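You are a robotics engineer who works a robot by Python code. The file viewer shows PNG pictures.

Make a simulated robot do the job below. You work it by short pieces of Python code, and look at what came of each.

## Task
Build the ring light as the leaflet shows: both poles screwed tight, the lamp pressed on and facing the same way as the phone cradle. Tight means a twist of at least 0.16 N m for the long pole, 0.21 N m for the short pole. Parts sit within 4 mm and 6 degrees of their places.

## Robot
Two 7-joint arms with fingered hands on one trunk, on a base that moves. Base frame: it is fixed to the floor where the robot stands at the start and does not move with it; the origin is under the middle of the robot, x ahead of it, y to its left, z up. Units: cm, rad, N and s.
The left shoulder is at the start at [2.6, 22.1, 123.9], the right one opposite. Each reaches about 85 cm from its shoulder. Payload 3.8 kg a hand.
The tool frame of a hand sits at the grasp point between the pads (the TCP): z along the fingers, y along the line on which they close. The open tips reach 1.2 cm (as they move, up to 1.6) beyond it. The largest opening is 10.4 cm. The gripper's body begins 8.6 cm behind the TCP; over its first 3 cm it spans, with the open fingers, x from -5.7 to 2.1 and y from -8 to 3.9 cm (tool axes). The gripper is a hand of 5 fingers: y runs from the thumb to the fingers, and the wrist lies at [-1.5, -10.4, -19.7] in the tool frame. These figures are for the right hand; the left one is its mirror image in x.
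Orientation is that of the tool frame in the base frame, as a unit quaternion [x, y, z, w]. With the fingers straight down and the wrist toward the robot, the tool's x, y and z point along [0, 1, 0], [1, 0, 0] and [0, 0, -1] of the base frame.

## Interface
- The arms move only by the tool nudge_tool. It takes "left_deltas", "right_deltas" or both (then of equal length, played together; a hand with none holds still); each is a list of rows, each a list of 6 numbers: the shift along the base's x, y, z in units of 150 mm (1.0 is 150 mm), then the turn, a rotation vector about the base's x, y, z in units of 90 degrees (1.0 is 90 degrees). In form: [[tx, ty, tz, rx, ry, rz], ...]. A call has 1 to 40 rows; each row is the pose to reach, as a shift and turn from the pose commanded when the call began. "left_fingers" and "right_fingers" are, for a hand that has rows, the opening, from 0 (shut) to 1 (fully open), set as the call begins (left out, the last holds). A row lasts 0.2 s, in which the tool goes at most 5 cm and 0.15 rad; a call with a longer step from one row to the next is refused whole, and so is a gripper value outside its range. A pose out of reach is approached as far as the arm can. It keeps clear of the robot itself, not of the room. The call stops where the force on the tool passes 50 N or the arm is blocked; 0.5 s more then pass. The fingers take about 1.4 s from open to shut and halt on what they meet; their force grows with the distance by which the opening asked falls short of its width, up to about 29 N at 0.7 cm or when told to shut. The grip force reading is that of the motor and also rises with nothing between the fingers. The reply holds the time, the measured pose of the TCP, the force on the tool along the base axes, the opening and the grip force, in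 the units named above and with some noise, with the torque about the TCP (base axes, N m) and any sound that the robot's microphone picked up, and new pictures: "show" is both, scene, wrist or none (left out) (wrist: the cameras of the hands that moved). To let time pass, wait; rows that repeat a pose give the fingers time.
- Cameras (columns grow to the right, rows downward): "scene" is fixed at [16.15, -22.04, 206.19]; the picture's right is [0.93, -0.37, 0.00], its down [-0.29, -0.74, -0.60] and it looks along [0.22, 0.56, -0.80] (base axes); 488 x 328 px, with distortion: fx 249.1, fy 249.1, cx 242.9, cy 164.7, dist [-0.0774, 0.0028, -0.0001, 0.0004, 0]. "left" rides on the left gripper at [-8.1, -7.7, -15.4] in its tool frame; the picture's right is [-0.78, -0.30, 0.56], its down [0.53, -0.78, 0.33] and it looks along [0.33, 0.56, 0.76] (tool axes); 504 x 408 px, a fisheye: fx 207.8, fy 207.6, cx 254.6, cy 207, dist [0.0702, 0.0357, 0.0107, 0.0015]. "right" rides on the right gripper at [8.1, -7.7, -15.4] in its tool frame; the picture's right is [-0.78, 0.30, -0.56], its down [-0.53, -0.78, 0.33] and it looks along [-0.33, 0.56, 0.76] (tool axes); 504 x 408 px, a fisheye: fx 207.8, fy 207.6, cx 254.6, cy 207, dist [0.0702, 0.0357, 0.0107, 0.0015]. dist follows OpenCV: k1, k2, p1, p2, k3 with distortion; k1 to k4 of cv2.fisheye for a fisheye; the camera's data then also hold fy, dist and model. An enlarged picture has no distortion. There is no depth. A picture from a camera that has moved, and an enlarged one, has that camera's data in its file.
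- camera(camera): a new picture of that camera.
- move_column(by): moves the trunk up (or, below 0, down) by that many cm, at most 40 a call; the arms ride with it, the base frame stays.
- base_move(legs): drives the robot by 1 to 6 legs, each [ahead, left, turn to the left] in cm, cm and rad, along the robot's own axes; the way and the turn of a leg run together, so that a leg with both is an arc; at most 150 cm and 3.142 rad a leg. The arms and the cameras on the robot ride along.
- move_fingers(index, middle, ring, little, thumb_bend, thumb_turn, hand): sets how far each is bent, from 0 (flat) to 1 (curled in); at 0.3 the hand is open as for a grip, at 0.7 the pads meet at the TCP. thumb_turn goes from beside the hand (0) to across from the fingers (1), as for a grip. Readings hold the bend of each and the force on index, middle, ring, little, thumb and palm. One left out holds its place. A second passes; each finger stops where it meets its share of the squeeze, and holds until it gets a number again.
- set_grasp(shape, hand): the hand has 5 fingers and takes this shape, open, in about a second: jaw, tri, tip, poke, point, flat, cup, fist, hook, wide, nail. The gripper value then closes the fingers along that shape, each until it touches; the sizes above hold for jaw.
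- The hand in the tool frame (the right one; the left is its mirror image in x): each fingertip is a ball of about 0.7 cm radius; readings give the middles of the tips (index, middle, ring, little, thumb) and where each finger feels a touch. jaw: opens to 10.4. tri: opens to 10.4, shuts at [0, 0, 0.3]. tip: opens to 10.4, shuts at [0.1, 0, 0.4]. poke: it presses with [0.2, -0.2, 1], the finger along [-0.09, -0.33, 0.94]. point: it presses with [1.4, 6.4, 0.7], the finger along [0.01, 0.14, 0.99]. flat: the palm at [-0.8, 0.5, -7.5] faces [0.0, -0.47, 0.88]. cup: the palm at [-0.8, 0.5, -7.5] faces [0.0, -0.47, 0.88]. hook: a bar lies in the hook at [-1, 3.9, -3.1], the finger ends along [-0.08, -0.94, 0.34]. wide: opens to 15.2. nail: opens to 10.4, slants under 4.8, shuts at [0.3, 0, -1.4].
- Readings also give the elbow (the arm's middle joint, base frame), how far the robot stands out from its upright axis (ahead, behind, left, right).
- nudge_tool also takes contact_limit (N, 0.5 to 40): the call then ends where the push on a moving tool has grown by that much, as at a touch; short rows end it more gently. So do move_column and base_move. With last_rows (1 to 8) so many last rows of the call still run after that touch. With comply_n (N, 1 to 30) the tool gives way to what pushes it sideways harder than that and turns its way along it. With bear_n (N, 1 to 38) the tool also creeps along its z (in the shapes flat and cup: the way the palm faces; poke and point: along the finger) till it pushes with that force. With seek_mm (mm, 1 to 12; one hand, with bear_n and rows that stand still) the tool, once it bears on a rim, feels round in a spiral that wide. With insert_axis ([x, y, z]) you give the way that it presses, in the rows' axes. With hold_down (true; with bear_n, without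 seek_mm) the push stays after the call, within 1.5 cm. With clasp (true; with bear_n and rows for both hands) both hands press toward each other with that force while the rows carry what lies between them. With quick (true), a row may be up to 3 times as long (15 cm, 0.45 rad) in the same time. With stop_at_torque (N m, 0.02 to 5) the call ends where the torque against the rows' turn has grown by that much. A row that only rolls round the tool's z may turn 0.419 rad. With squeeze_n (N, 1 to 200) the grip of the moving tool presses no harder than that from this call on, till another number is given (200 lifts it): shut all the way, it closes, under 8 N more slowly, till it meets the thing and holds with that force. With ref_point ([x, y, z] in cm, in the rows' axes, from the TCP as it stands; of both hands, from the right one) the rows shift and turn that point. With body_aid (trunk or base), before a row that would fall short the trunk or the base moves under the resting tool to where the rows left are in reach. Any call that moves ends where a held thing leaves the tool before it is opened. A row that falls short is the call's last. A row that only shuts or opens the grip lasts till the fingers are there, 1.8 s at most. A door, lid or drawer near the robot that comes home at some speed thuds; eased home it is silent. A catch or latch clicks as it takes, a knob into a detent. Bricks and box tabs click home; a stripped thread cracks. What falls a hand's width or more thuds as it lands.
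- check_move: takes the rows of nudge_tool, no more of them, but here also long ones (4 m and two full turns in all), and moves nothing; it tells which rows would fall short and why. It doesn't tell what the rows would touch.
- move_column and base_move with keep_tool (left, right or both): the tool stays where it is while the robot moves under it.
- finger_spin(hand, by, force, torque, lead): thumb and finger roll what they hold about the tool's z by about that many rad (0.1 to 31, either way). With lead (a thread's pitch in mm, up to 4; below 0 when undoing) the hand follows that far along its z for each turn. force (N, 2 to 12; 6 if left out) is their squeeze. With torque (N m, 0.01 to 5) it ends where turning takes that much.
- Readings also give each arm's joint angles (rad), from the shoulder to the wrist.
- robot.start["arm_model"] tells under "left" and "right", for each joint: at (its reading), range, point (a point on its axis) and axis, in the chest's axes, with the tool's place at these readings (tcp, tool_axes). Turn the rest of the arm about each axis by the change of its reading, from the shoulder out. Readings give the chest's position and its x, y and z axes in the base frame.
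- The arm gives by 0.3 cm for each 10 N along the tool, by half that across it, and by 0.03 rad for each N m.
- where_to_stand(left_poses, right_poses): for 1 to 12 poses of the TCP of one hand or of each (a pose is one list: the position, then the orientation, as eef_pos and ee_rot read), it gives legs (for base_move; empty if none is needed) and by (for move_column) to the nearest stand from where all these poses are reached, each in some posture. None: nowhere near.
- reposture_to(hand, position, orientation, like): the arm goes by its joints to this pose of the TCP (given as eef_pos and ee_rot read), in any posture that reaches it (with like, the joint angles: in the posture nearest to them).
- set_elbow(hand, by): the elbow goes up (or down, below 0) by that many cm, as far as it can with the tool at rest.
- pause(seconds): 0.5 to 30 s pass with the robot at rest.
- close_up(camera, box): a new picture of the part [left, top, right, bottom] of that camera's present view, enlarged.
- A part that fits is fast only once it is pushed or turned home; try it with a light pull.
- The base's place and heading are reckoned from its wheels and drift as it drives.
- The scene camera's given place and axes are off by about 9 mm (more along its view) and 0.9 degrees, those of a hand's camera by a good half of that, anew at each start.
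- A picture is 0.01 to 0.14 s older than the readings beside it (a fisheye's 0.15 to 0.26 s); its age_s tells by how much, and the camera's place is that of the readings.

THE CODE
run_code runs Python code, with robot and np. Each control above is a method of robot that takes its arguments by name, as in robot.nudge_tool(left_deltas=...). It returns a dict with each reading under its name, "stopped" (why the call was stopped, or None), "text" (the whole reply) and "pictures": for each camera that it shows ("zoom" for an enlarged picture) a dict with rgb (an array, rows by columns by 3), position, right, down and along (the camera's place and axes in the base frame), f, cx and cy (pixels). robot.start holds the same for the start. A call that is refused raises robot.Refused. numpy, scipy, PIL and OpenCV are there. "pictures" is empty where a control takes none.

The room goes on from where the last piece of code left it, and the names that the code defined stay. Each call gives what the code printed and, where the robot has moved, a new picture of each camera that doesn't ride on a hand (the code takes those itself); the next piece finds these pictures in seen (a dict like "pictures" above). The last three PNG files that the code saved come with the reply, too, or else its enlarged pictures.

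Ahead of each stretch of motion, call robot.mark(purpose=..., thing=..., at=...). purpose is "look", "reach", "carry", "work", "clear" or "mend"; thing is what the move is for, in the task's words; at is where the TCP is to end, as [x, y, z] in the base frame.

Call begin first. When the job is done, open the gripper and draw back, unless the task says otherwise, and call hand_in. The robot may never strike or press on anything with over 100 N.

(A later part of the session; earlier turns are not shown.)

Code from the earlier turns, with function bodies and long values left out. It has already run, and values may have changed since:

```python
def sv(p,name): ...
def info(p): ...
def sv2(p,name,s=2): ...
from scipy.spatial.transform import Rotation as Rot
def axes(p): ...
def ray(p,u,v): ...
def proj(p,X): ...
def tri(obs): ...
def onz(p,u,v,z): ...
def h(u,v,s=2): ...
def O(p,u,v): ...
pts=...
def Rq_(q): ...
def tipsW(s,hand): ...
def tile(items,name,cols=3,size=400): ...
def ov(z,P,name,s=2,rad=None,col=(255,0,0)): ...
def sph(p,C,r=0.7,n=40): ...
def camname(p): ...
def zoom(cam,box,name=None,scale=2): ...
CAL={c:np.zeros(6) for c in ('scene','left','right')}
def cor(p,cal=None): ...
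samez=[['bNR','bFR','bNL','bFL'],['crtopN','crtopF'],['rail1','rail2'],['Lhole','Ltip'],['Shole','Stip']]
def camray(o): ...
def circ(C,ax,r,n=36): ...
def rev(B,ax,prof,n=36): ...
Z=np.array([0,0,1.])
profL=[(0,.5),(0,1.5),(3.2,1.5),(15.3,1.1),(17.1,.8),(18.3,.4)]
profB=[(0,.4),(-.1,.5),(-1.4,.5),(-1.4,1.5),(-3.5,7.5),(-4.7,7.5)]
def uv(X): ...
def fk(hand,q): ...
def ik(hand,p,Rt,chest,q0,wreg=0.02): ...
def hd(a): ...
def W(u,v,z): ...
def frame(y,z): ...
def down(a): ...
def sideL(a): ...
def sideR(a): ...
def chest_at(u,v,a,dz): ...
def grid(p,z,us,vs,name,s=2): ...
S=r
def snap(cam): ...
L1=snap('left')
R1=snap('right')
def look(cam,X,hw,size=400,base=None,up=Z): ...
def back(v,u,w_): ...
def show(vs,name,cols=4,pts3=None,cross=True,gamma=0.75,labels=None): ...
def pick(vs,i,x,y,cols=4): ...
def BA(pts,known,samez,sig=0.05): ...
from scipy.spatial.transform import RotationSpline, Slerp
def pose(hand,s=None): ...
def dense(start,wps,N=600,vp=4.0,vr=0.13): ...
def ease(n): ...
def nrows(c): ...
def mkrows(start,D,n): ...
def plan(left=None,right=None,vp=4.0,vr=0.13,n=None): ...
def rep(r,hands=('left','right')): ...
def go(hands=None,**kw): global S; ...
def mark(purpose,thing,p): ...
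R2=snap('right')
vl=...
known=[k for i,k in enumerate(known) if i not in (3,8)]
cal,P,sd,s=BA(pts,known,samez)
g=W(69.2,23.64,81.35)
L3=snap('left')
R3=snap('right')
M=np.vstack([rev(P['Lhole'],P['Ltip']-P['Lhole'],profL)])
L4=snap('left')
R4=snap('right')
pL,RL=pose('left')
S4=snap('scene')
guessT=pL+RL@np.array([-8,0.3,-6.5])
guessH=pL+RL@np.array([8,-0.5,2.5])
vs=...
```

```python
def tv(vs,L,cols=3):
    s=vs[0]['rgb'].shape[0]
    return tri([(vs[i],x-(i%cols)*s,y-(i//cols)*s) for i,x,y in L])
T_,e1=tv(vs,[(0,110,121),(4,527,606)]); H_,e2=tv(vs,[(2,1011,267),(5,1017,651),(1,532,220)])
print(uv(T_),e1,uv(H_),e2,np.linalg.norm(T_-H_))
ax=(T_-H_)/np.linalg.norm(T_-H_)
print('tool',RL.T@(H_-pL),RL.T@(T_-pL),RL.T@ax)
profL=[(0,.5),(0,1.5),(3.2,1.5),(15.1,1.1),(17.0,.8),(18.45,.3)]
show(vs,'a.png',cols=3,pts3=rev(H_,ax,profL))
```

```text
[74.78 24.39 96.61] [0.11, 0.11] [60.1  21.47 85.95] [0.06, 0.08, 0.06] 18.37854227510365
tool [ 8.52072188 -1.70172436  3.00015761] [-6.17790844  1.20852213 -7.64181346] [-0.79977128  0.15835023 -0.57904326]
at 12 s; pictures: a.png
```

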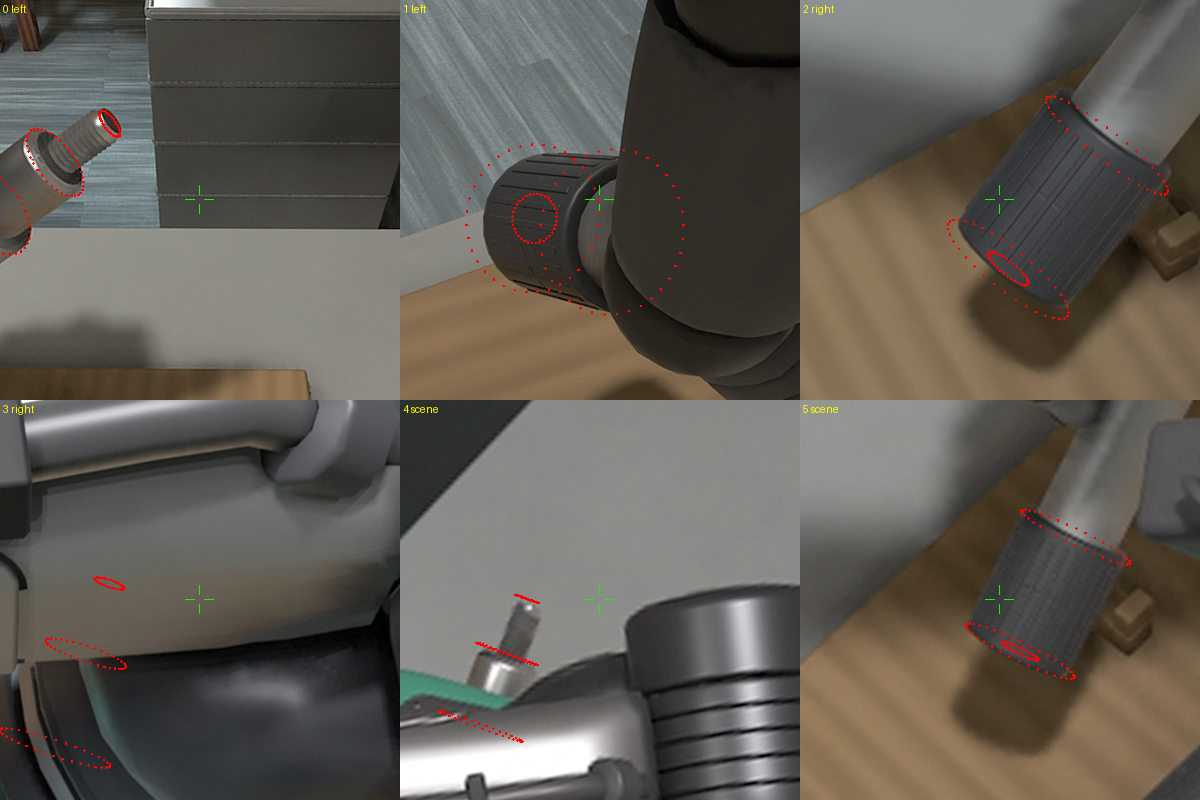

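```python
hT=RL.T@(H_-pL); aT=RL.T@ax; hT=hT+0.1*aT
FL=np.array([0,.6,.8])
def erect(aT,heading,ref=FL):
    e=ref-aT*(ref@aT); e/=np.linalg.norm(e)
    A=np.c_[e,np.cross(aT,e),aT]; B=np.c_[hd(heading),hd(heading+90),Z]
    return B@A.T
def at(point,Rm,off): return (np.array(point)-Rm@off,Rm)
def handsph(hand,p,Rm,open_=3.0):
    L=[((-1.5,-10.4,-19.7),5.5),((-1.5,-8,-16.5),4.5),((-1.5,-5.6,-13.3),4.3),((-1.7,-2.5,-11),3.8),((-1.7,.5,-9.3),3.2),((.8,2.6,-8),1.6),((-1.7,2.8,-8),1.6),((-4.2,2.6,-8.5),1.6),
       ((.5,-3,-6.5),2.2),((0,-1.8-open_*.7,-3),1.4),((0,-open_,0.2),.8),((8.1,-7.7,-16),2.8),((5,-8,-16.5),1.8)]
    for x,z in ((.6,.4),(-1.1,.4),(-2.8,0),(-4.3,-1.4)): L+=[((x,open_,z),.8),((x,2.5+open_*.65,z-3.2),1.1),((x,3+open_*.3,z-5.7),1.1)]
    C=np.array([c for c,_ in L],float); r=np.array([r for _,r in L])
    if hand=='left': C[:,0]*=-1
    return p+C@Rm.T,r
def clear(a,b):
    D=np.linalg.norm(a[0][:,None]-b[0][None],axis=2)-a[1][:,None]-b[1][None]; i,j=np.unravel_index(D.argmin(),D.shape); return round(D.min(),1),int(i),int(j)
def chest(s=None):
    s=s or S; return np.array(s['chest position']),np.array(s['chest axes']).T
stud=P['stud']
q=np.array(S['left_joint angles'])
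for hdg in (20,0,-20,-40,-60,-80,-100,-120):
    p_,R_=at(stud,erect(aT,hdg),hT); q,e,el,wr,mg=ik('left',p_,R_,chest(),q)
    print(hdg,uv(p_),q.round(2),round(e,2),round(mg,2),uv(el).round(0),uv(wr).round(0),'cam',uv(p_+R_@np.array([-8.1,-7.7,-15.4])).round(0), clear(handsph('left',p_+2.5*Z,R_,.5),handsph('right',W(63,-22,103),down(30),6)))
q,e,el,wr,mg=ik('right',W(63,-22,103),down(30),chest(),np.array(S['right_joint angles'])); print(q.round(2),uv(el))
```

```text
20 [67.6  -6.69 92.7 ] [ 0.51 -0.11 -1.1   1.44 -0.83 -1.55  2.42] 0.01 0.29 [32. 19. 99.] [ 47. -10. 101.] cam [ 56. -12. 107.] (np.float64(6.3), 11, 11)
0 [67.17 -7.48 92.7 ] [ 0.38  0.05 -0.99  1.67 -0.74 -1.18  2.17] 0.0 0.45 [29. 24. 97.] [ 47.  -4. 101.] cam [ 55.  -9. 107.] (np.float64(8.3), 11, 11)
-20 [66.49 -8.07 92.7 ] [ 0.36  0.2  -0.9   1.77 -0.42 -0.85  1.87] 0.0 0.6 [29. 28. 97.] [ 49.   2. 101.] cam [ 54.  -5. 107.] (np.float64(10.7), 13, 13)
-40 [65.65 -8.39 92.7 ] [ 0.55  0.41 -1.    1.75  0.09 -0.57  1.61] 0.0 0.76 [ 33.  34. 100.] [ 53.   8. 101.] cam [ 55.  -1. 107.] (np.float64(10.3), 13, 13)
-60 [64.75 -8.41 92.7 ] [ 0.86  0.53 -1.26  1.61  1.06 -0.28  0.89] 0.0 0.91 [ 38.  37. 106.] [ 58.  11. 101.] cam [ 57.   2. 107.] (np.float64(10.4), 14, 13)
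-80 [63.91 -8.11 92.7 ] [ 0.81  0.39 -1.03  1.34  1.84 -0.7  -0.12] 0.0 0.79 [ 39.  34. 105.] [ 64.  13. 101.] cam [ 60.   4. 107.] (np.float64(9.7), 14, 13)
-100 [63.21 -7.55 92.7 ] [ 0.88  0.14 -0.83  0.93  1.85 -1.21 -0.46] 0.0 0.54 [ 41.  27. 106.] [ 70.  12. 101.] cam [ 64.   5. 107.] (np.float64(9.3), 14, 13)
-120 [62.74 -6.78 92.7 ] [ 1.2  -0.15 -1.09  0.2   2.11 -1.57 -0.89] 1.08 0.17 [ 45.  18. 113.] [ 75.   9. 102.] cam [ 68.   5. 107.] (np.float64(8.9), 15, 13)
[ 0.51  1.01 -0.29  2.05  1.15 -1.34  0.08] [ 28.1  -43.66 110.6 ]
at 12 s; pictures: none, as the robot has not moved
```

```python
def slerp(Ra,Rb,t): return Slerp([0,1],Rot.from_matrix(np.array([Ra,Rb])))(t).as_matrix()
def rowposes(pl,k):
    p0,R0_=pose(k)
    if k+'_deltas' not in pl: return [(p0,R0_)]*len(next(iter(pl.values())))
    return [(p0+15*np.array(r[:3]),Rot.from_rotvec(np.array(r[3:])*np.pi/2).as_matrix()@R0_) for r in pl[k+'_deltas']]
hov=at(stud+2.2*Z,erect(aT,-10),hT)
Rwait=(W(69,-21,95),down(60))
pl=plan(left=[(W(67,13,97),slerp(RL,hov[1],.55)),(hov[0]+W(0,4,2.5),slerp(RL,hov[1],.95)),hov],right=[(W(65,-15,101),down(35)),Rwait])
print(len(pl['left_deltas']))
for a,b in zip(rowposes(pl,'left'),rowposes(pl,'right')):
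    print(uv(a[0]),'hole',uv(a[0]+a[1]@hT),clear(handsph('left',*a,.5),handsph('right',*b,6)))
print(robot.check_move(**pl)['text'])
```

```text
13
[68.52 22.8  90.08] hole [60.16 21.48 86.75] (np.float64(8.0), 0, 5)
[68.3  21.74 92.01] hole [60.17 21.05 88.  ] (np.float64(9.3), 0, 11)
[68.04 20.26 93.73] hole [60.25 20.14 89.04] (np.float64(8.7), 0, 11)
[67.75 18.42 95.17] hole [60.41 18.84 89.82] (np.float64(9.2), 0, 11)
[67.45 16.32 96.24] hole [60.65 17.2  90.26] (np.float64(10.5), 0, 11)
[67.13 14.03 96.88] hole [60.98 15.3  90.31] (np.float64(12.4), 0, 11)
[66.86 11.43 97.09] hole [61.42 13.01 89.97] (np.float64(14.4), 11, 11)
[66.76  7.79 97.22] hole [62.11  9.6  89.62] (np.float64(13.6), 11, 11)
[66.78  3.87 97.32] hole [62.9   5.82 89.32] (np.float64(12.8), 11, 11)
[ 6.683e+01 -6.000e-02  9.738e+01] hole [63.76  1.95 89.05] (np.float64(12.1), 13, 14)
[66.85 -3.9  97.4 ] hole [64.67 -1.9  88.79] (np.float64(9.0), 13, 14)
[66.85 -6.61 95.92] hole [65.   -4.64 87.23] (np.float64(7.3), 13, 14)
[66.86 -7.8  94.9 ] hole [65.16 -5.85 86.18] (np.float64(6.6), 13, 14)
every row is in reach
left fingertips at the last pose, as now bent (base frame): [[66.8, 12.0, 95.3], [66.0, 12.9, 94.1], [65.8, 14.3, 93.0], [64.0, 15.2, 92.5], [66.0, 12.2, 94.9]]
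right fingertips at the last pose, as now bent (base frame): [[72.8, 6.1, 94.8], [74.5, 5.8, 94.7], [76.1, 5.4, 95.1], [77.6, 4.9, 97.0], [70.8, -5.5, 94.9]]
at 12 s; pictures: scene
```

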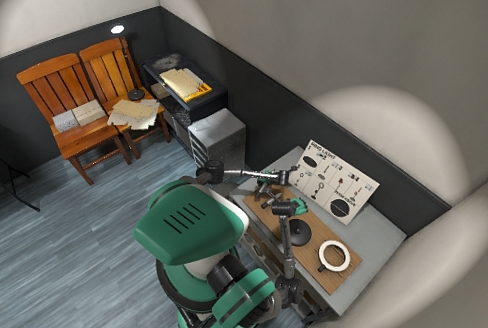

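```python
mark('carry','long pole',hov[0])
pl=plan(left=[(W(67,13,97),slerp(RL,hov[1],.55)),(hov[0]+W(0,4,2.5),slerp(RL,hov[1],.95)),hov],right=[(W(65,-15,101),down(35)),Rwait],n=15)
go(**pl,right_fingers=0.5)
L5=snap('left'); R5=snap('right'); S5=snap('scene')
pL,RL=pose('left'); Hn=pL+RL@hT; an=RL@aT; Tn=Hn+18.4*an
profL=[(0,1.35),(.15,1.45),(3.2,1.45),(15.1,1.1),(17.0,.8),(18.45,.3)]
M=np.vstack([rev(Hn,an,profL),rev(stud,Z,profB[:4])])
vs=[look('left',Hn,4,400,L5),look('right',Hn,4,400,R5),look('scene',Hn,5,400,S5),look('left',Tn-an,4,400,L5),look('right',Tn-an,4,400,R5),look('scene',Tn-an,5,400,S5)]
show(vs,'a.png',cols=3,pts3=M,cross=False)
```

```text
t 15.3 stopped: None
left uvz [66.81 -7.96 95.02] y [0.815 0.557 0.157] z [ 0.532 -0.615 -0.581] F [-0.5 -0.2 -1.5] T [-0.01 -0.01  0.02] gap 0.07 grip 28.7
   ff [10.6, 0.0, 2.9, 5.8, 17.9, 0.0] tips [[-0.65, 0.26, 0.35], [0.98, 0.16, 0.06], [2.71, 0.91, -0.22], [4.3, 0.02, -1.28], [0.03, -0.3, 0.04]] q [0.986, 0.328, -1.541, 1.78, -0.251, -1.297, 2.548] el [ 41.53  31.56 106.79]
right uvz [ 68.99 -20.96  95.1 ] y [ 0.499  0.866 -0.001] z [-0.005  0.002 -1.   ] F [ 0.7 -0.1 -0.9] T [0.01 0.02 0.02] gap 5.19 grip 0.0
   ff [0.0, 0.1, 0.1, 0.0, 0.1, 0.0] tips [[0.6, 3.32, 0.39], [-1.09, 3.31, 0.43], [-2.71, 3.4, 0.02], [-4.34, 3.67, -1.22], [-0.02, -3.37, 0.31]] q [0.616, 0.569, -0.223, 1.529, 1.138, -1.524, -0.782] el [ 33.95 -34.33 104.39]
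  > left_touch: [[-0.86, 1.46, -3.74], -, [2.75, 0.35, -0.3], [4.16, -0.25, -1.14], [0.22, -1.0, -2.21]]
  > left joints allow a turn about the tool's z of: [3.491, -1.745]
  > right joints allow a turn about the tool's z of: [2.967, -2.269]
at 15 s; pictures: scene, a.png
```

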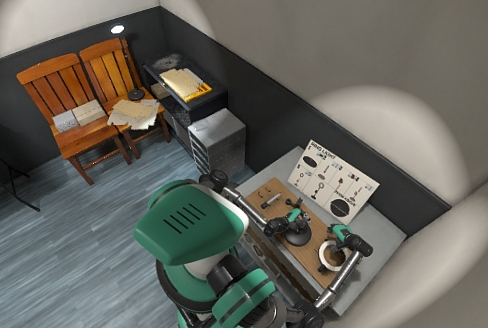

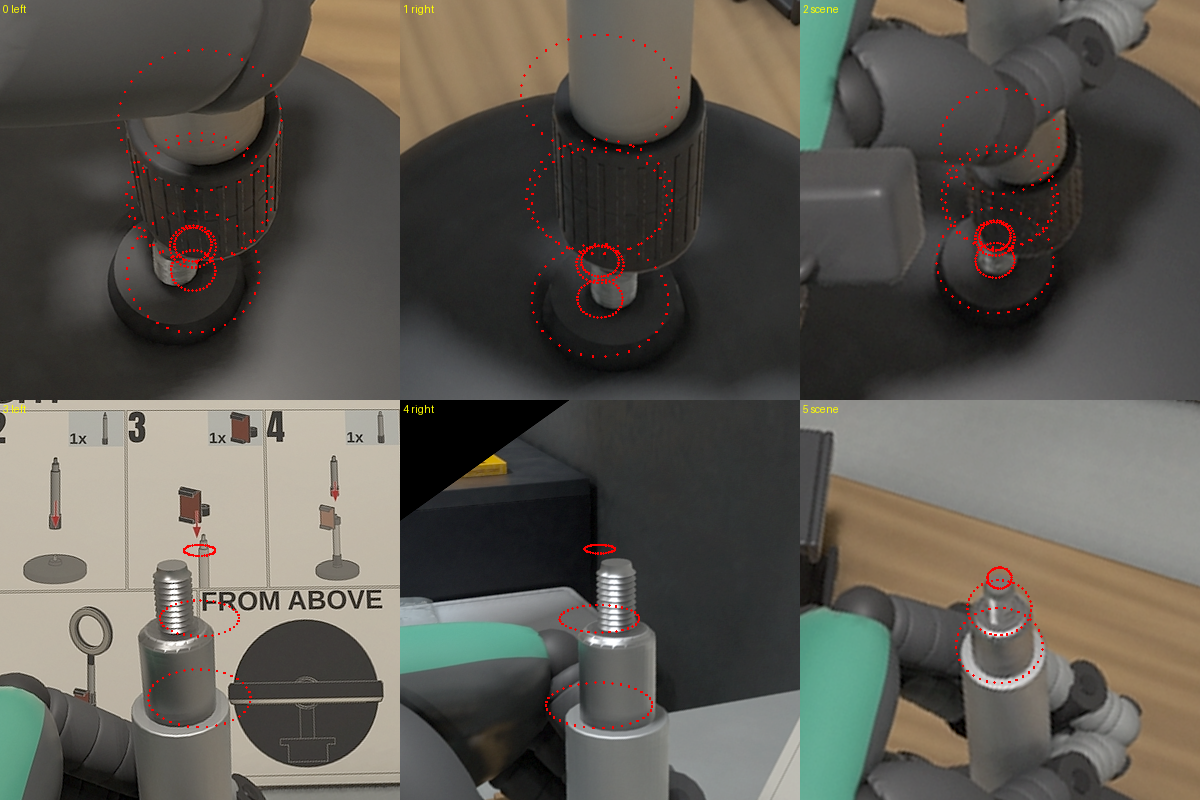

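```python
def loc(vs,i,x,y,cols=3):
    s=vs[0]['rgb'].shape[0]; return (vs[i],x-(i%cols)*s,y-(i//cols)*s)
def vplane(obs,z):
    """horizontal position at height z from rays, using only their sideways information"""
    A=[];b=[]
    for o in obs:
        c,d=ray(*o); n=np.cross(d,Z); n/=np.linalg.norm(n); A.append(n[:2]); b.append(n@c)
    A=np.array(A);b=np.array(b); x=np.linalg.lstsq(A,b,rcond=None)[0]
    return np.r_[x,z],(A@x-b).round(2)
sb,e=vplane([loc(vs,0,174,265),loc(vs,1,614,288),loc(vs,2,997,259)],82.6); print(uv(sb),e)
hb,e=vplane([loc(vs,0,209,200),loc(vs,1,630,222),loc(vs,2,1025,212)],86.0); print(uv(hb),e)
tp,e=vplane([loc(vs,3,173,565),loc(vs,4,617,564),loc(vs,5,995,593)],104.4); print(uv(tp),e)
print(tri([loc(vs,3,173,565),loc(vs,4,617,564),loc(vs,5,995,593)]),tri([loc(vs,0,174,265),loc(vs,1,614,288),loc(vs,2,997,259)]))
sb,_=vplane([loc(vs,0,174,265),loc(vs,1,614,288)],83.98); hb,_=vplane([loc(vs,0,209,200),loc(vs,1,630,222)],86.0); tp,_=vplane([loc(vs,3,173,565),loc(vs,4,617,564)],104.4)
print(uv(sb),uv(hb),uv(tp))
an=(tp-hb)/np.linalg.norm(tp-hb); hT=RL.T@(hb-pL); aT=RL.T@an; print(hT,aT)
tgt=at(sb+0.7*Z,erect(aT,-10),hT)
mark('carry','long pole',tgt[0]-1.0*Z)
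go(**plan(left=[tgt],vp=0.8))
def viewpole(length,prof,studp,profb,name='a.png',cams=('left','right','scene')):
    global pL,RL,vs
    pL,RL=pose('left'); Hn=pL+RL@hT; an=RL@aT; Tn=Hn+length*an
    b={c:snap(c) for c in cams}
    M=np.vstack([rev(Hn,an,prof),rev(studp,Z,profb)])
    vs=[look(c,Hn,4,400,b[c]) for c in cams]+[look(c,Tn-an,4,400,b[c]) for c in cams]
    show(vs,name,cols=len(cams),pts3=M,cross=False); print('hole',uv(Hn),'axis',uv(an*100))
viewpole(18.4,profL,sb,[(-1.4,.5),(-1.4,1.5)])
```

```text
[65.67 -5.52 82.6 ] [ 0.17  0.05 -0.19]
[65.69 -6.29 86.  ] [ 0.14  0.05 -0.17]
[ 65.74  -5.54 104.4 ] [ 0.12  0.03 -0.14]
(array([ 64.13509203,  13.72203616, 104.25165319]), [0.28, 0.28, 0.37]) (array([64.25236565, 13.96050205, 82.12597842]), [0.18, 0.18, 0.27])
[65.69 -5.35 83.98] [65.7  -6.15 86.  ] [ 65.76  -5.43 104.4 ]
[ 8.46271411 -1.31790783  3.53780086] [-0.77654802  0.18132067 -0.60340367]
t 16.8 stopped: None
left uvz [66.85 -7.35 93.61] y [0.825 0.534 0.185] z [ 0.524 -0.6   -0.604] F [ 0.6  0.6 -0.3] T [ 0.   -0.02 -0.01] gap 0.07 grip 28.9
   ff [10.7, 0.0, 3.2, 5.7, 18.3, 0.0] tips [[-0.65, 0.26, 0.35], [0.98, 0.16, 0.06], [2.71, 0.91, -0.22], [4.3, 0.02, -1.28], [0.03, -0.3, 0.04]] q [0.981, 0.339, -1.56, 1.768, -0.265, -1.276, 2.522] el [ 41.58  31.7  106.61]
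  > left_touch: [[-1.0, 1.45, -3.58], -, [2.69, 0.49, -0.39], [4.05, -0.23, -1.08], [0.14, -1.0, -2.25]]
  > left joints allow a turn about the tool's z of: [3.491, -1.92]
hole [65.82 -5.14 84.67] axis [ -0.18  -0.34 100.  ]
at 17 s; pictures: scene, a.png
```

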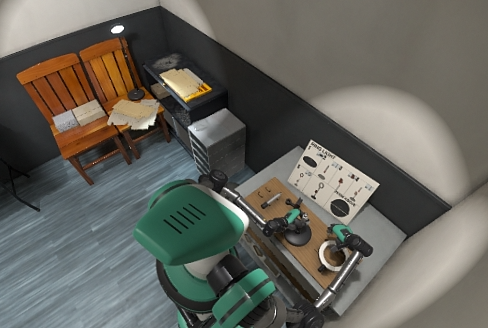

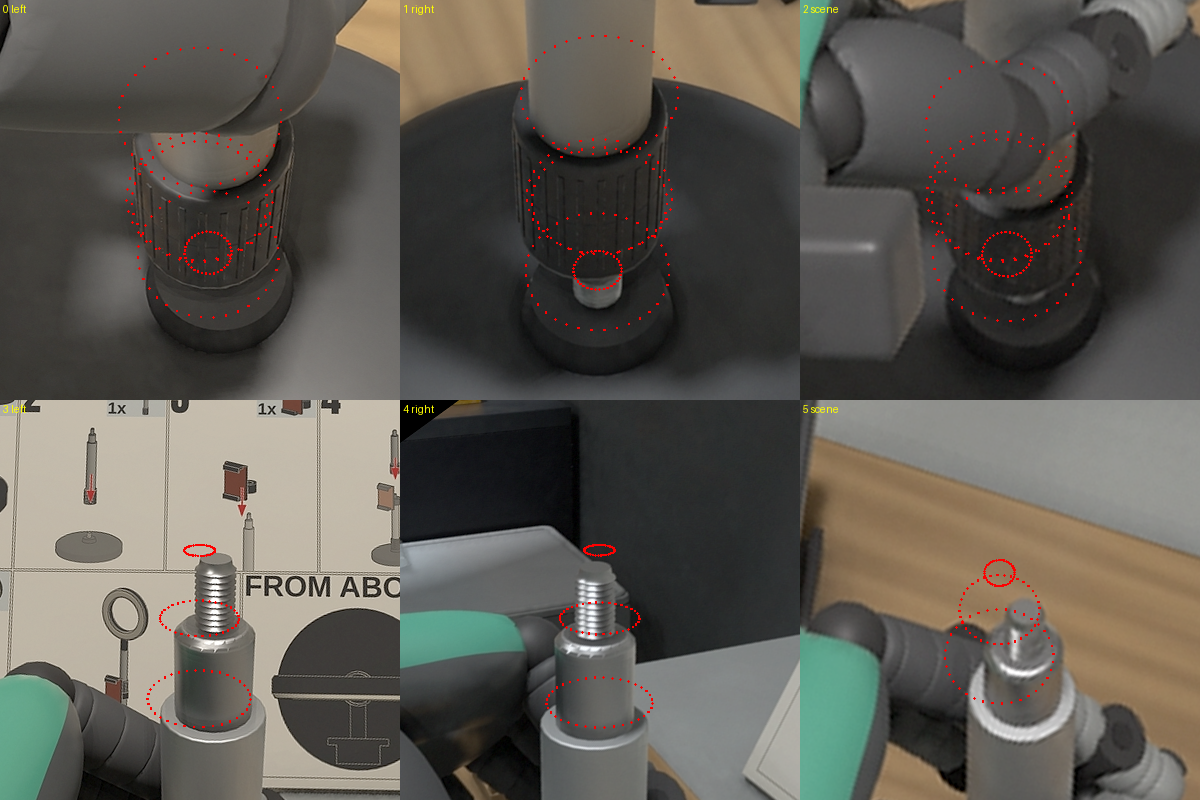

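```python
def campose(hand):
    p=snap(hand); return np.array(p['position']),axes(p)
def rel(d,rv=(0,0,0)): return np.r_[np.array(d,float)/15,np.array(rv,float)/(np.pi/2)].round(6).tolist()
c0,_=campose('left')
mark('carry','long pole',pL-1.2*Z)
rows=[rel(W(.09,-.04,-z)) for z in (0.25,0.45,0.6,0.75,0.9,1.05,1.2,1.35,1.5,1.65,1.8,1.95,2.1)]
go(left_deltas=rows,contact_limit=3)
c1,_=campose('left'); print('moved',uv(c1-c0))
viewpole(18.4,profL,sb,[(-1.4,.5),(-1.4,1.5)])
```

```text
t 18.8 stopped: stopped in row 7 (left hand): the force on the tool changed by as much as was asked; the commanded pose now lies on the row's line, as far along as the tool got
left uvz [67.   -7.37 92.69] y [0.825 0.534 0.185] z [ 0.524 -0.6   -0.604] F [ 0.5  0.3 -1.1] T [-0.03  0.01  0.  ] gap 0.07 grip 29.5
   ff [10.5, 0.1, 3.2, 5.8, 18.0, 0.0] tips [[-0.65, 0.26, 0.35], [0.98, 0.16, 0.06], [2.71, 0.91, -0.22], [4.3, 0.02, -1.28], [0.03, -0.3, 0.04]] q [0.967, 0.332, -1.562, 1.744, -0.281, -1.258, 2.531] el [ 41.    31.39 106.64]
  > left_touch: [[-0.88, 1.41, -3.61], -, [2.69, 0.38, -0.48], [4.04, -0.19, -1.07], [0.2, -0.95, -2.21]]
  > left joints allow a turn about the tool's z of: [3.491, -1.92]
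  > stopped in row 7 (left hand): the force on the tool changed by as much as was asked; the commanded pose now lies on the row's line, as far along as the tool got
moved [ 0.1   0.01 -0.78]
hole [65.97 -5.15 83.75] axis [ -0.18  -0.34 100.  ]
at 19 s; pictures: scene, a.png
```

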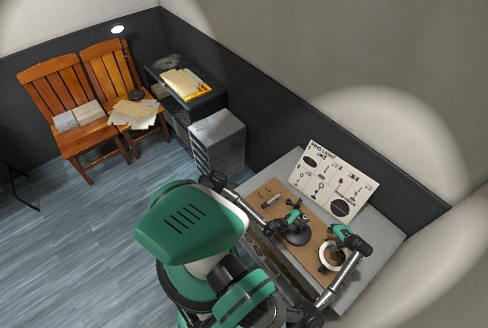

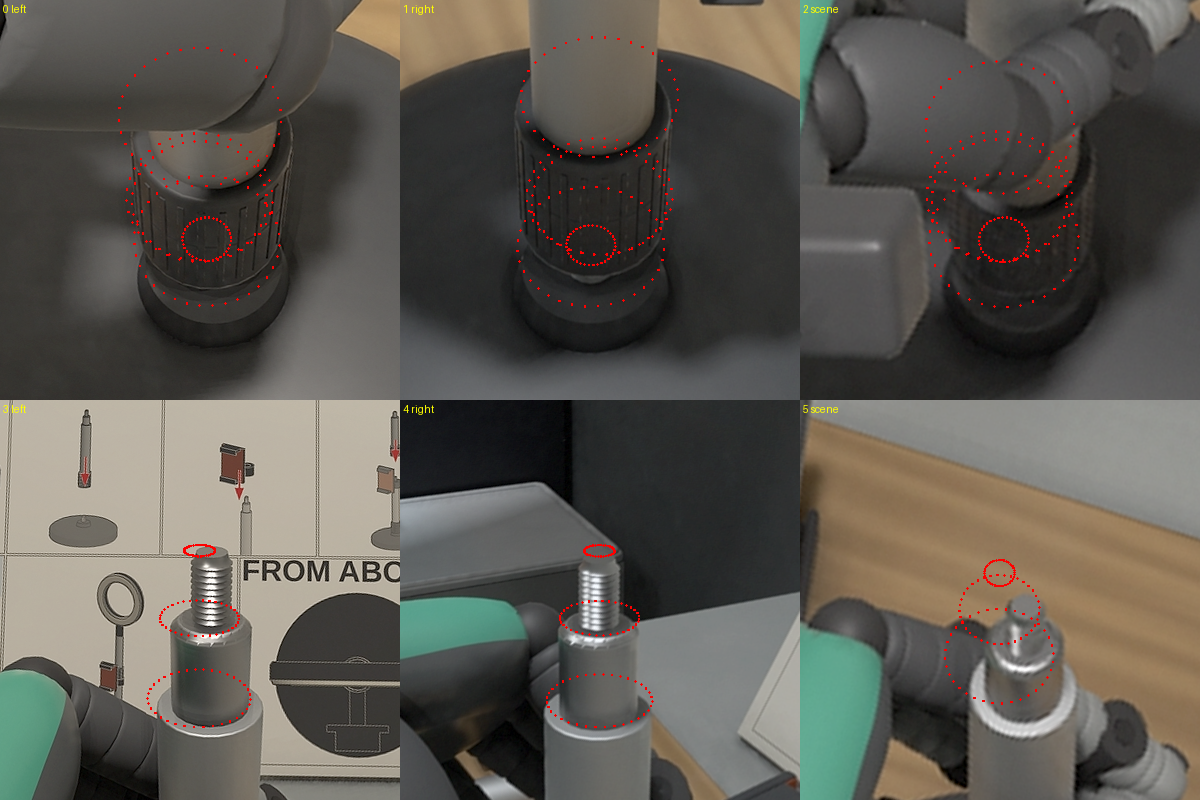

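```python
J=W(65.6,-5.5,83.2)
vs=[look('right',J,2.5,600),look('left',J,2.5,600)]
show(vs,'a.png',cross=False,gamma=0.5)
for v in vs: print(np.degrees(np.arcsin(-v['along'][2])),np.linalg.norm(v['position']-J))
v=look('left',P['stud']-0.7*Z,2.5,600,L1) if False else None
show([vl[3]],'b.png',cross=False)
```

```text
54.12677381187479 33.392281897133785
63.06527504805469 26.771887544930294
at 19 s; pictures: a.png, b.png
```

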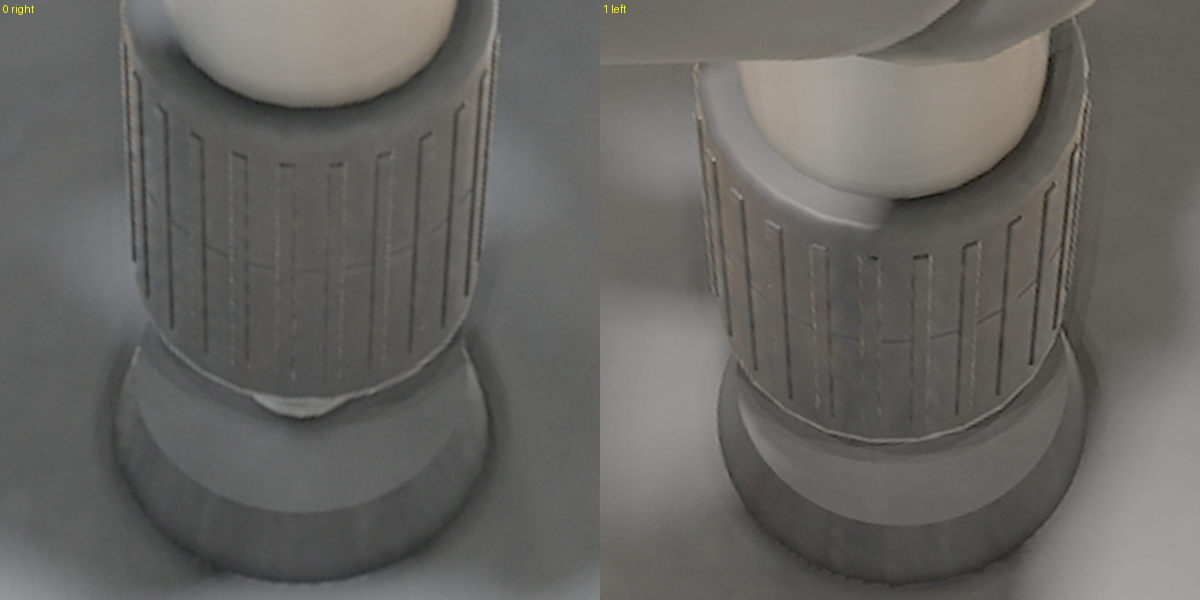

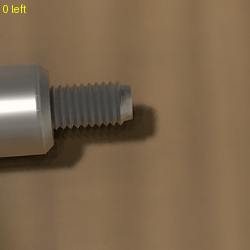

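```python
L6=snap('left'); R6=snap('right'); sv2(L6,'a.png',1); sv2(R6,'b.png',1)
kl=['lamphole','bFR','rail1','rail2','bNR','leafBL']; kr=['crring','Shole','rA','rC','bNL','rail1','rail2','lamphole','crtopN','bNR']
vl=[];nm=[]
for c,b,ks in (('left',L6,kl),('right',R6,kr)):
    for k in ks:
        try: vl.append(look(c,P[k],2.2,250,b)); nm.append(k)
        except Exception as e: print(c,k,e)
show(vl,'c.png',labels=nm)
```

```text
at 19 s; pictures: a.png, b.png, c.png
```

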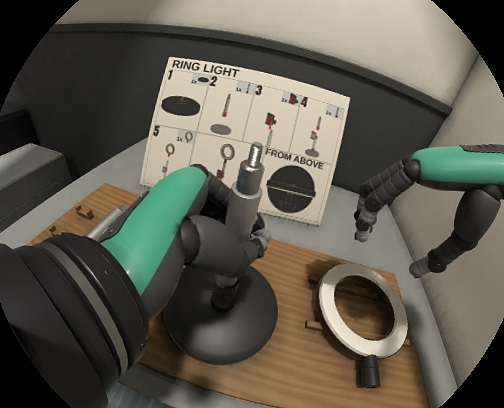

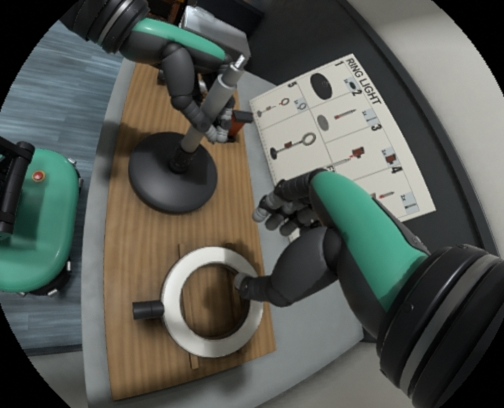

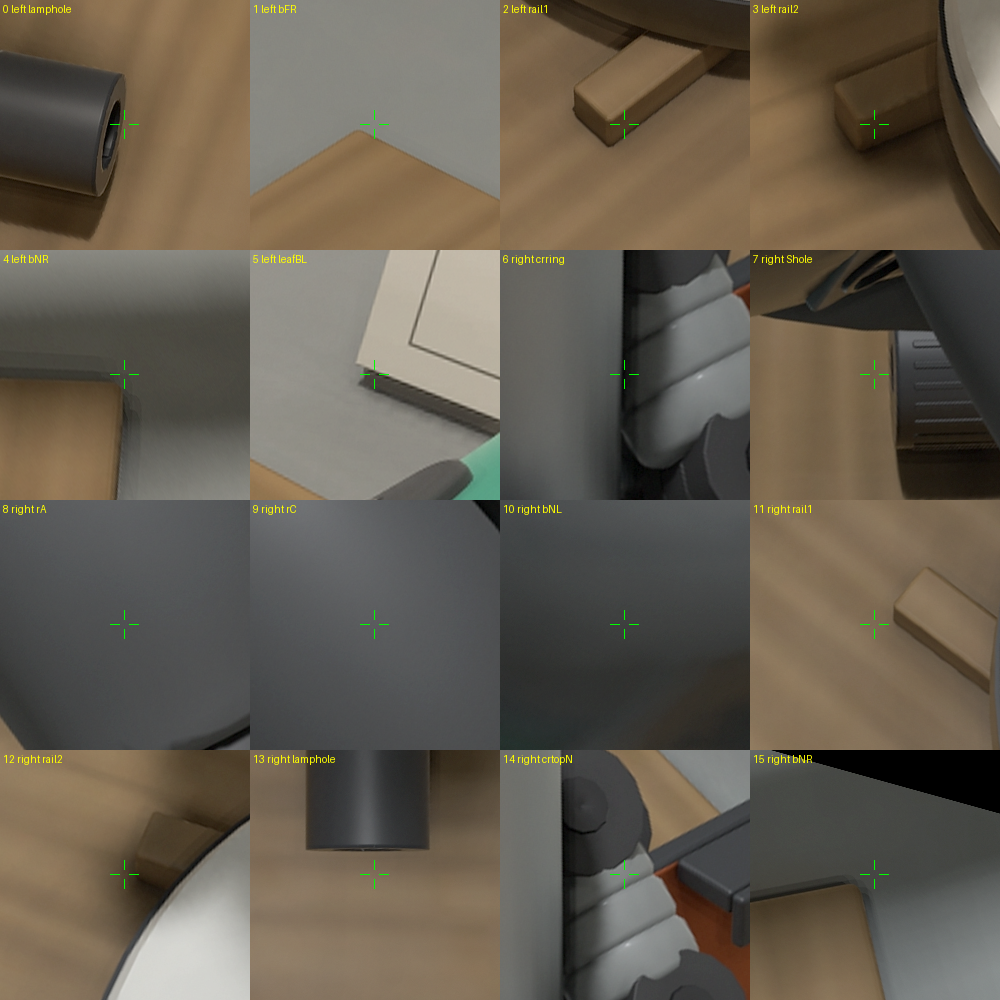

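```python
for i,(x,y) in {0:(111,134),1:(359,130),2:(607,119),3:(860,117),4:(122,381),5:(356,364),7:(894,387),11:(895,607),12:(137,858),13:(368,849),15:(856,884)}.items(): pts[nm[i]].append(pick(vl,i,x,y))
S6=snap('scene'); pL,RL=pose('left'); Tn=pL+RL@(hT+18.4*aT)
vt=[look(c,Tn,1.5,250,b) for c,b in (('left',L6),('right',R6),('scene',S6))]
vt+=[look(c,P['leafBL']+W(0,-40,0),3,250,b) for c,b in (('left',L6),('scene',S6))]+[look('right',P['leafBL'],2.2,250,R6),look('right',P['bFR'],2.2,250,R6),look('scene',P['bNR'],2.2,250,S6)]
show(vt,'a.png')
```

```text
at 19 s; pictures: a.png
```

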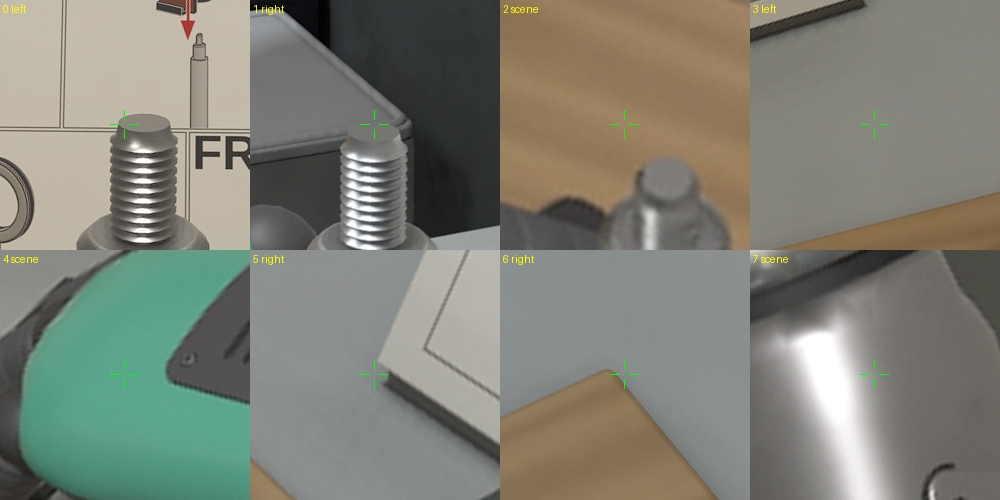

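```python
pts['top6']=[pick(vt,0,144,123),pick(vt,1,373,132),pick(vt,2,667,178)]
pts['leafBL'].append(pick(vt,5,378,365)); pts['bFR'].append(pick(vt,6,609,370))
pts['boss']=[loc(vs,0,303,372,2),loc(vs,1,902,375,2)]
pts['boss']=[back(o[0],o[1],o[2]) for o in pts['boss']]
cal,P,sd,s=BA(pts,known,samez,sig=0.06); CAL.update(cal)
for i,k in enumerate(P): print(k,uv(P[k]),sd[22+3*i:25+3*i].round(2),tri([(cor(o[0]),)+o[1:] for o in pts[k] if o[0].get('ep',1)]) [1] if sum(o[0].get('ep',1) for o in pts[k])>1 else '')
```

```text
scene [ 0.28  1.   -0.62] [ 0.15 -0.13  1.1 ] sd [0.15 0.16 0.12] [0.4  0.4  0.23]
left [-0.34 -0.52 -0.15] [-0.26  0.31 -0.5 ] sd [0.09 0.08 0.06] [0.06 0.06 0.05]
right [0.23 0.03 0.21] [-0.34 -0.09  0.19] sd [0.09 0.09 0.06] [0.07 0.08 0.06]
epoch [-0.048  0.059  0.05  -0.001] cost 65.5
Lhole [59.78 23.67 81.23] [0.05 0.05 0.11] [0.0, 0.0]
Shole [60.36 16.66 81.12] [0.04 0.05 0.09] [0.05, 0.07, 0.04]
stud [65.35 -5.65 84.04] [0.07 0.05 0.11] [0.05, 0.05]
crring [74.68 10.29 81.2 ] [0.05 0.04 0.09] [0.04, 0.05, 0.04]
lamphole [ 59.06 -26.4   81.32] [0.06 0.07 0.11] [0.05, 0.05]
bNR [ 55.61 -37.39  79.28] [0.09 0.13 0.13] [0.08, 0.06, 0.12]
bFR [ 81.31 -37.31  79.26] [0.15 0.1  0.13] [0.0, 0.0]
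Ltip [78.11 23.78 81.21] [0.06 0.07 0.11] 
Stip [75.02 16.76 81.15] [0.05 0.04 0.09] [0.0, 0.0]
crtopN [73.27  4.87 86.99] [0.07 0.04 0.1 ] [0.0, 0.0]
crtopF [78.39  6.21 86.98] [0.08 0.05 0.1 ] [0.01, 0.01]
crbotN [73.46  4.91 79.08] [0.12 0.06 0.16] 
rail1 [ 65.92 -17.61  80.09] [0.06 0.05 0.1 ] [0.12, 0.07, 0.06]
rail2 [ 73.9  -17.58  80.13] [0.07 0.05 0.1 ] [0.03, 0.03]
leafBL [85.12 21.44 78.48] [0.05 0.05 0.1 ] [0.08, 0.11, 0.06, 0.1, 0.02]
bNL [55.31 28.04 79.25] [0.09 0.1  0.14] [0.03, 0.03]
bFL [81.15 28.28 79.24] [0.08 0.1  0.13] [0.05, 0.07, 0.06]
rA [65.32 15.31 81.06] [0.05 0.05 0.09] [0.02, 0.02]
rB [71.28 22.3  81.01] [0.06 0.05 0.09] 
rC [65.29 22.25 81.03] [0.06 0.06 0.11] 
rD [71.29 15.34 81.02] [0.06 0.05 0.09] 
top6 [ 65.6   -5.57 102.26] [0.08 0.08 0.07] [0.08, 0.01, 0.07]
boss [65.41 -5.59 82.51] [0.12 0.16 0.3 ] [0.05, 0.05]
at 19 s; pictures: none, as the robot has not moved
```

```python
def camtool(hand):
    """TCP pose from the (less noisy) camera reading"""
    p=snap(hand); return np.array(p['position']),Rq_(S[hand+'_ee_rot'])
AX=W(65.38,-5.63,84.0)
# mean camera offset in the tool frame, from the readings so far
offL=np.array([-8.1,-7.7,-15.4]); offR=np.array([8.1,-7.7,-15.4])
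def tcp(hand):
    c,Rm=camtool(hand); return 0.75*(c-Rm@(offL if hand=='left' else offR))+0.25*pose(hand)[0],Rm
pL,RL=tcp('left'); print(uv(pL),uv(pose('left')[0]))
c0,_=campose('left')
mark('work','long pole',AX+Rot.from_euler('z',-80,degrees=True).apply(pL-AX))
rows=[rel([0,0,-.08]),rel([0,0,-.15])]+[rel([0,0,-.15-.06*i/12],[0,0,-np.radians(80)*i/12]) for i in range(1,13)]
rows+= [rows[-1]]*2
go(left_deltas=rows,ref_point=(AX-pL).tolist(),contact_limit=10)
c1,_=campose('left'); print('moved z',c1[2]-c0[2])
def viewj(J,T,hw=2.5,cams=('left','right','scene'),name='a.png',M=None,size=400):
    global vs
    b={c:snap(c) for c in cams}
    vs=[look(c,J,hw,size,b[c]) for c in cams]+[look(c,T,hw,size,b[c]) for c in cams]
    show(vs,name,cols=len(cams),gamma=0.55,pts3=M)
viewj(AX-0.7*Z,AX+18.3*Z)
```

```text
[67.07 -7.44 92.77] [67.   -7.37 92.69]
t 22.3 stopped: None
left uvz [63.7  -7.56 92.53] y [ 0.67  -0.721  0.178] z [-0.505 -0.618 -0.602] F [-0.8  0.2 -1.6] T [ 0.05  0.   -0.02] gap 0.05 grip 29.3
   ff [8.7, 0.0, 3.3, 4.1, 14.6, 0.0] tips [[-0.66, 0.14, 0.27], [0.98, 0.16, 0.06], [2.71, 0.91, -0.22], [4.28, 0.06, -1.33], [0.03, -0.3, 0.04]] q [1.367, 0.365, -1.859, 1.15, -0.143, 0.67, 2.325] el [ 45.75  32.68 115.68]
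  > left_mean force: [-0.17, 0.43, -1.14]
  > left_touch: [[-0.84, 1.4, -3.58], -, [2.69, 0.41, -0.4], [3.98, -0.15, -1.19], [0.25, -1.02, -2.14]]
  > right_mean force: [0.19, -0.15, -0.29]
  > left joints allow a turn about the tool's z of: [0.524, -0.698]
moved z -0.2599999999999909
at 22 s; pictures: scene, a.png
```

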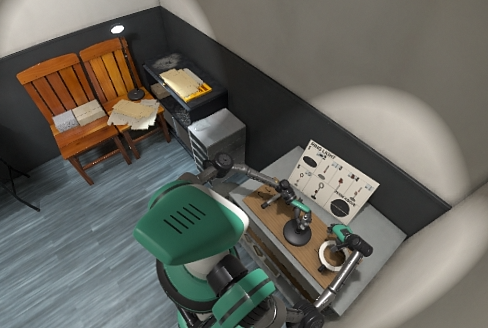

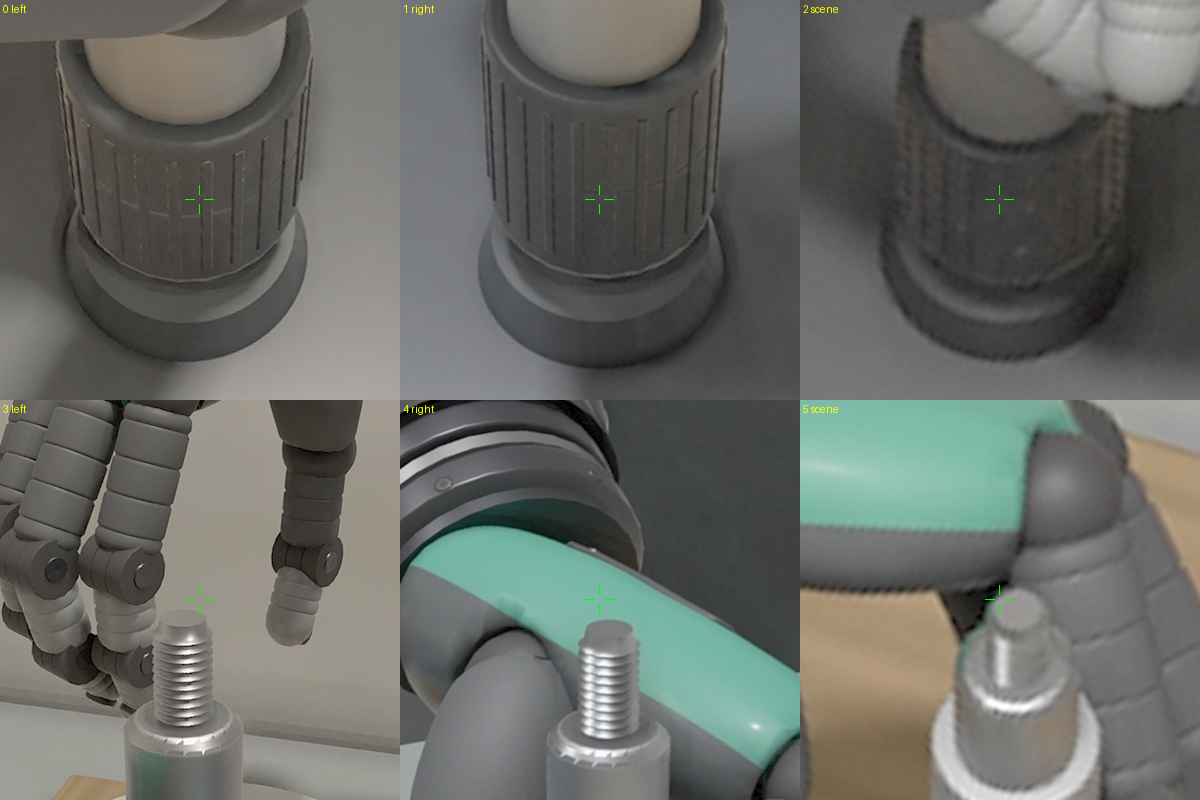

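```python
c0,_=campose('left')
mark('work','long pole',pose('left')[0]-0.6*Z)
go(left_deltas=[rel([0,0,-.12*i]) for i in range(1,10)],contact_limit=4)
c1,_=campose('left'); print('moved z',c1[2]-c0[2])
viewj(AX-0.7*Z,AX+17.5*Z)
print(uv(tv(vs,[(3,200,600),(4,600,600)])[0]))
```

```text
t 24.0 stopped: stopped in row 6 (left hand): the force on the tool changed by as much as was asked; the commanded pose now lies on the row's line, as far along as the tool got
left uvz [63.84 -7.5  92.01] y [ 0.669 -0.721  0.183] z [-0.503 -0.619 -0.603] F [-1.9  1.4 -1.1] T [-0.01 -0.01  0.06] gap 0.05 grip 29.3
   ff [7.9, 0.0, 2.9, 4.2, 16.1, 0.1] tips [[-0.66, 0.14, 0.27], [0.98, 0.16, 0.06], [2.71, 0.91, -0.22], [4.29, -0.02, -1.41], [0.03, -0.3, 0.04]] q [1.354, 0.361, -1.855, 1.141, -0.143, 0.668, 2.311] el [ 45.48  32.42 115.22]
  > left_touch: [[-0.93, 1.36, -3.68], -, [2.74, 0.39, -0.4], [3.97, -0.17, -1.19], [0.23, -1.04, -2.21]]
  > left joints allow a turn about the tool's z of: [0.524, -0.698]
  > stopped in row 6 (left hand): the force on the tool changed by as much as was asked; the commanded pose now lies on the row's line, as far along as the tool got
moved z -0.5400000000000063
[ 65.38  -5.64 101.49]
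at 24 s; pictures: scene, a.png
```

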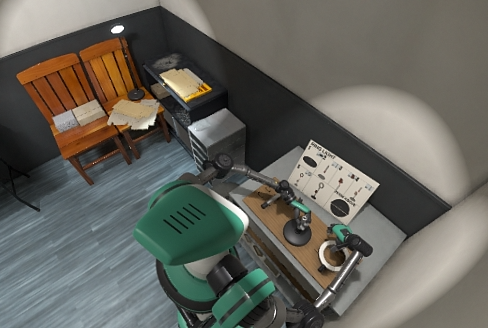

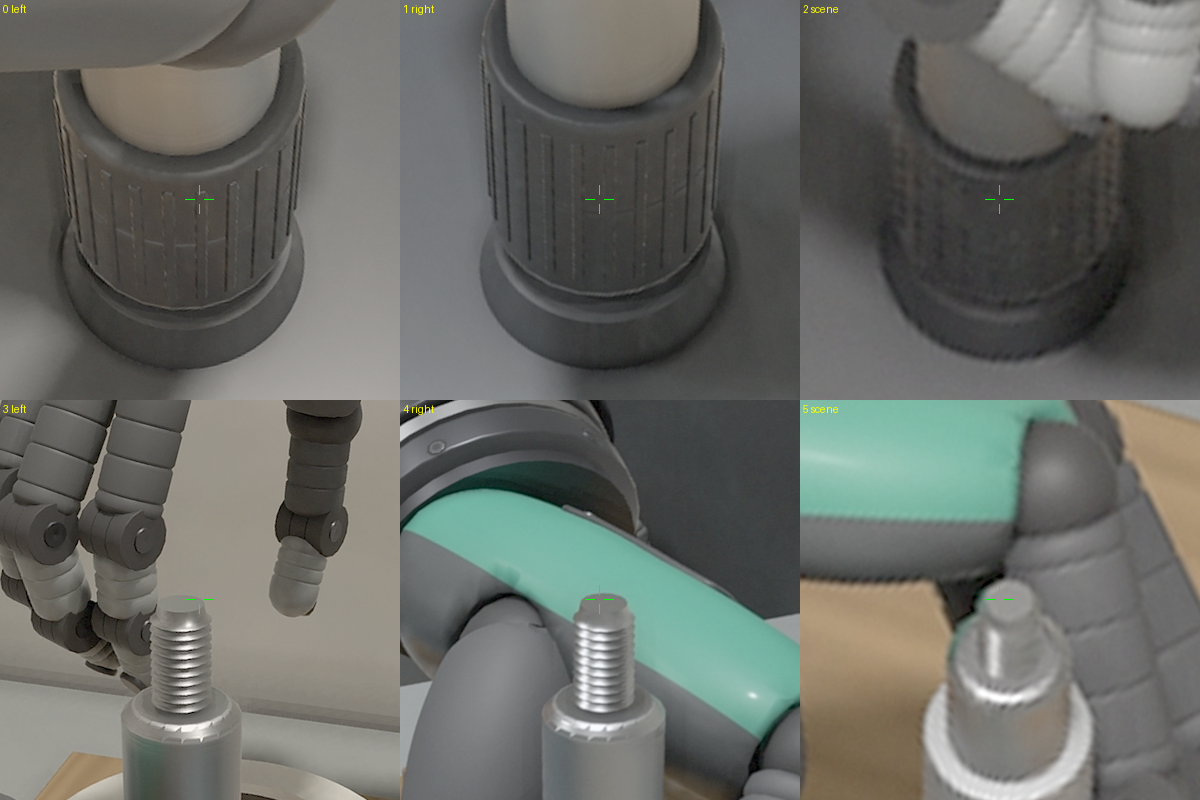

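```python
def polesph(B,L,r=1.15): 
    C=np.array([B+Z*s for s in np.arange(0.5,L,0.7)]); return C,np.array([1.5 if c[2]-B[2]<3.3 else r for c in C])
crN=hd(-75.3); crT=hd(14.7)
def cradlesph(ring,n):
    t=np.cross(Z,n); C=[];r=[]
    for d in (5.7,6.6,7.6):
        for w in (-2.3,-1.1,0,1.1,2.3):
            for z in (-1.4,0,1.5,3,4.3,5.3): C.append(ring+n*d+t*w*(1 if d<6 else .75)+Z*z); r.append(.55)
    return np.array(C),np.array(r)
CR=cradlesph(P['crring'],crN)
print((P['crtopN']-P['crring'])@crN,(P['crtopN']-P['crring'])@crT,(P['crtopF']-P['crring'])@crN,(P['crtopF']-P['crring'])@crT)
PS=polesph(AX-0.9*Z,18.4)
for az in (100,115,130,145):
    for a in (-45,-30,-15,0):
        p_=AX+hd(az)*5.8; p_[2]=82; Lh=handsph('left',p_,down(a),1.2)
        print(az,a,'pole',clear(Lh,PS)[0],'cradle',clear(Lh,CR)[0],'right',[clear(Lh,handsph('right',AX+Z*15.3,down(b),2))[0] for b in (-20,30,80)])
```

```text
4.8848343251333 -2.744350616329047 4.885597559207957 2.55180616859497
100 -45 pole 0.5 cradle 3.7 right [np.float64(5.5), np.float64(5.2), np.float64(4.4)]
100 -30 pole 1.1 cradle 3.3 right [np.float64(5.3), np.float64(5.2), np.float64(4.3)]
100 -15 pole 1.7 cradle 3.7 right [np.float64(4.5), np.float64(4.8), np.float64(4.2)]
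100 0 pole 2.4 cradle 4.6 right [np.float64(3.5), np.float64(3.2), np.float64(3.8)]
115 -45 pole -0.0 cradle 5.2 right [np.float64(5.2), np.float64(5.2), np.float64(4.4)]
115 -30 pole 0.5 cradle 4.8 right [np.float64(5.1), np.float64(5.4), np.float64(4.5)]
115 -15 pole 1.1 cradle 5.2 right [np.float64(4.9), np.float64(5.7), np.float64(4.5)]
115 0 pole 1.7 cradle 6.1 right [np.float64(4.2), np.float64(4.4), np.float64(4.4)]
130 -45 pole -0.1 cradle 6.7 right [np.float64(4.8), np.float64(5.2), np.float64(4.3)]
130 -30 pole -0.0 cradle 6.3 right [np.float64(4.8), np.float64(5.5), np.float64(4.6)]
130 -15 pole 0.5 cradle 6.6 right [np.float64(4.8), np.float64(5.8), np.float64(4.7)]
130 0 pole 1.1 cradle 7.4 right [np.float64(4.7), np.float64(5.7), np.float64(4.7)]
145 -45 pole -0.2 cradle 8.2 right [np.float64(4.4), np.float64(5.3), np.float64(4.3)]
145 -30 pole -0.1 cradle 7.7 right [np.float64(4.5), np.float64(5.5), np.float64(4.6)]
145 -15 pole -0.0 cradle 7.9 right [np.float64(4.6), np.float64(5.7), np.float64(4.8)]
145 0 pole 0.5 cradle 8.6 right [np.float64(4.6), np.float64(5.6), np.float64(5.0)]
at 24 s; pictures: none, as the robot has not moved
```

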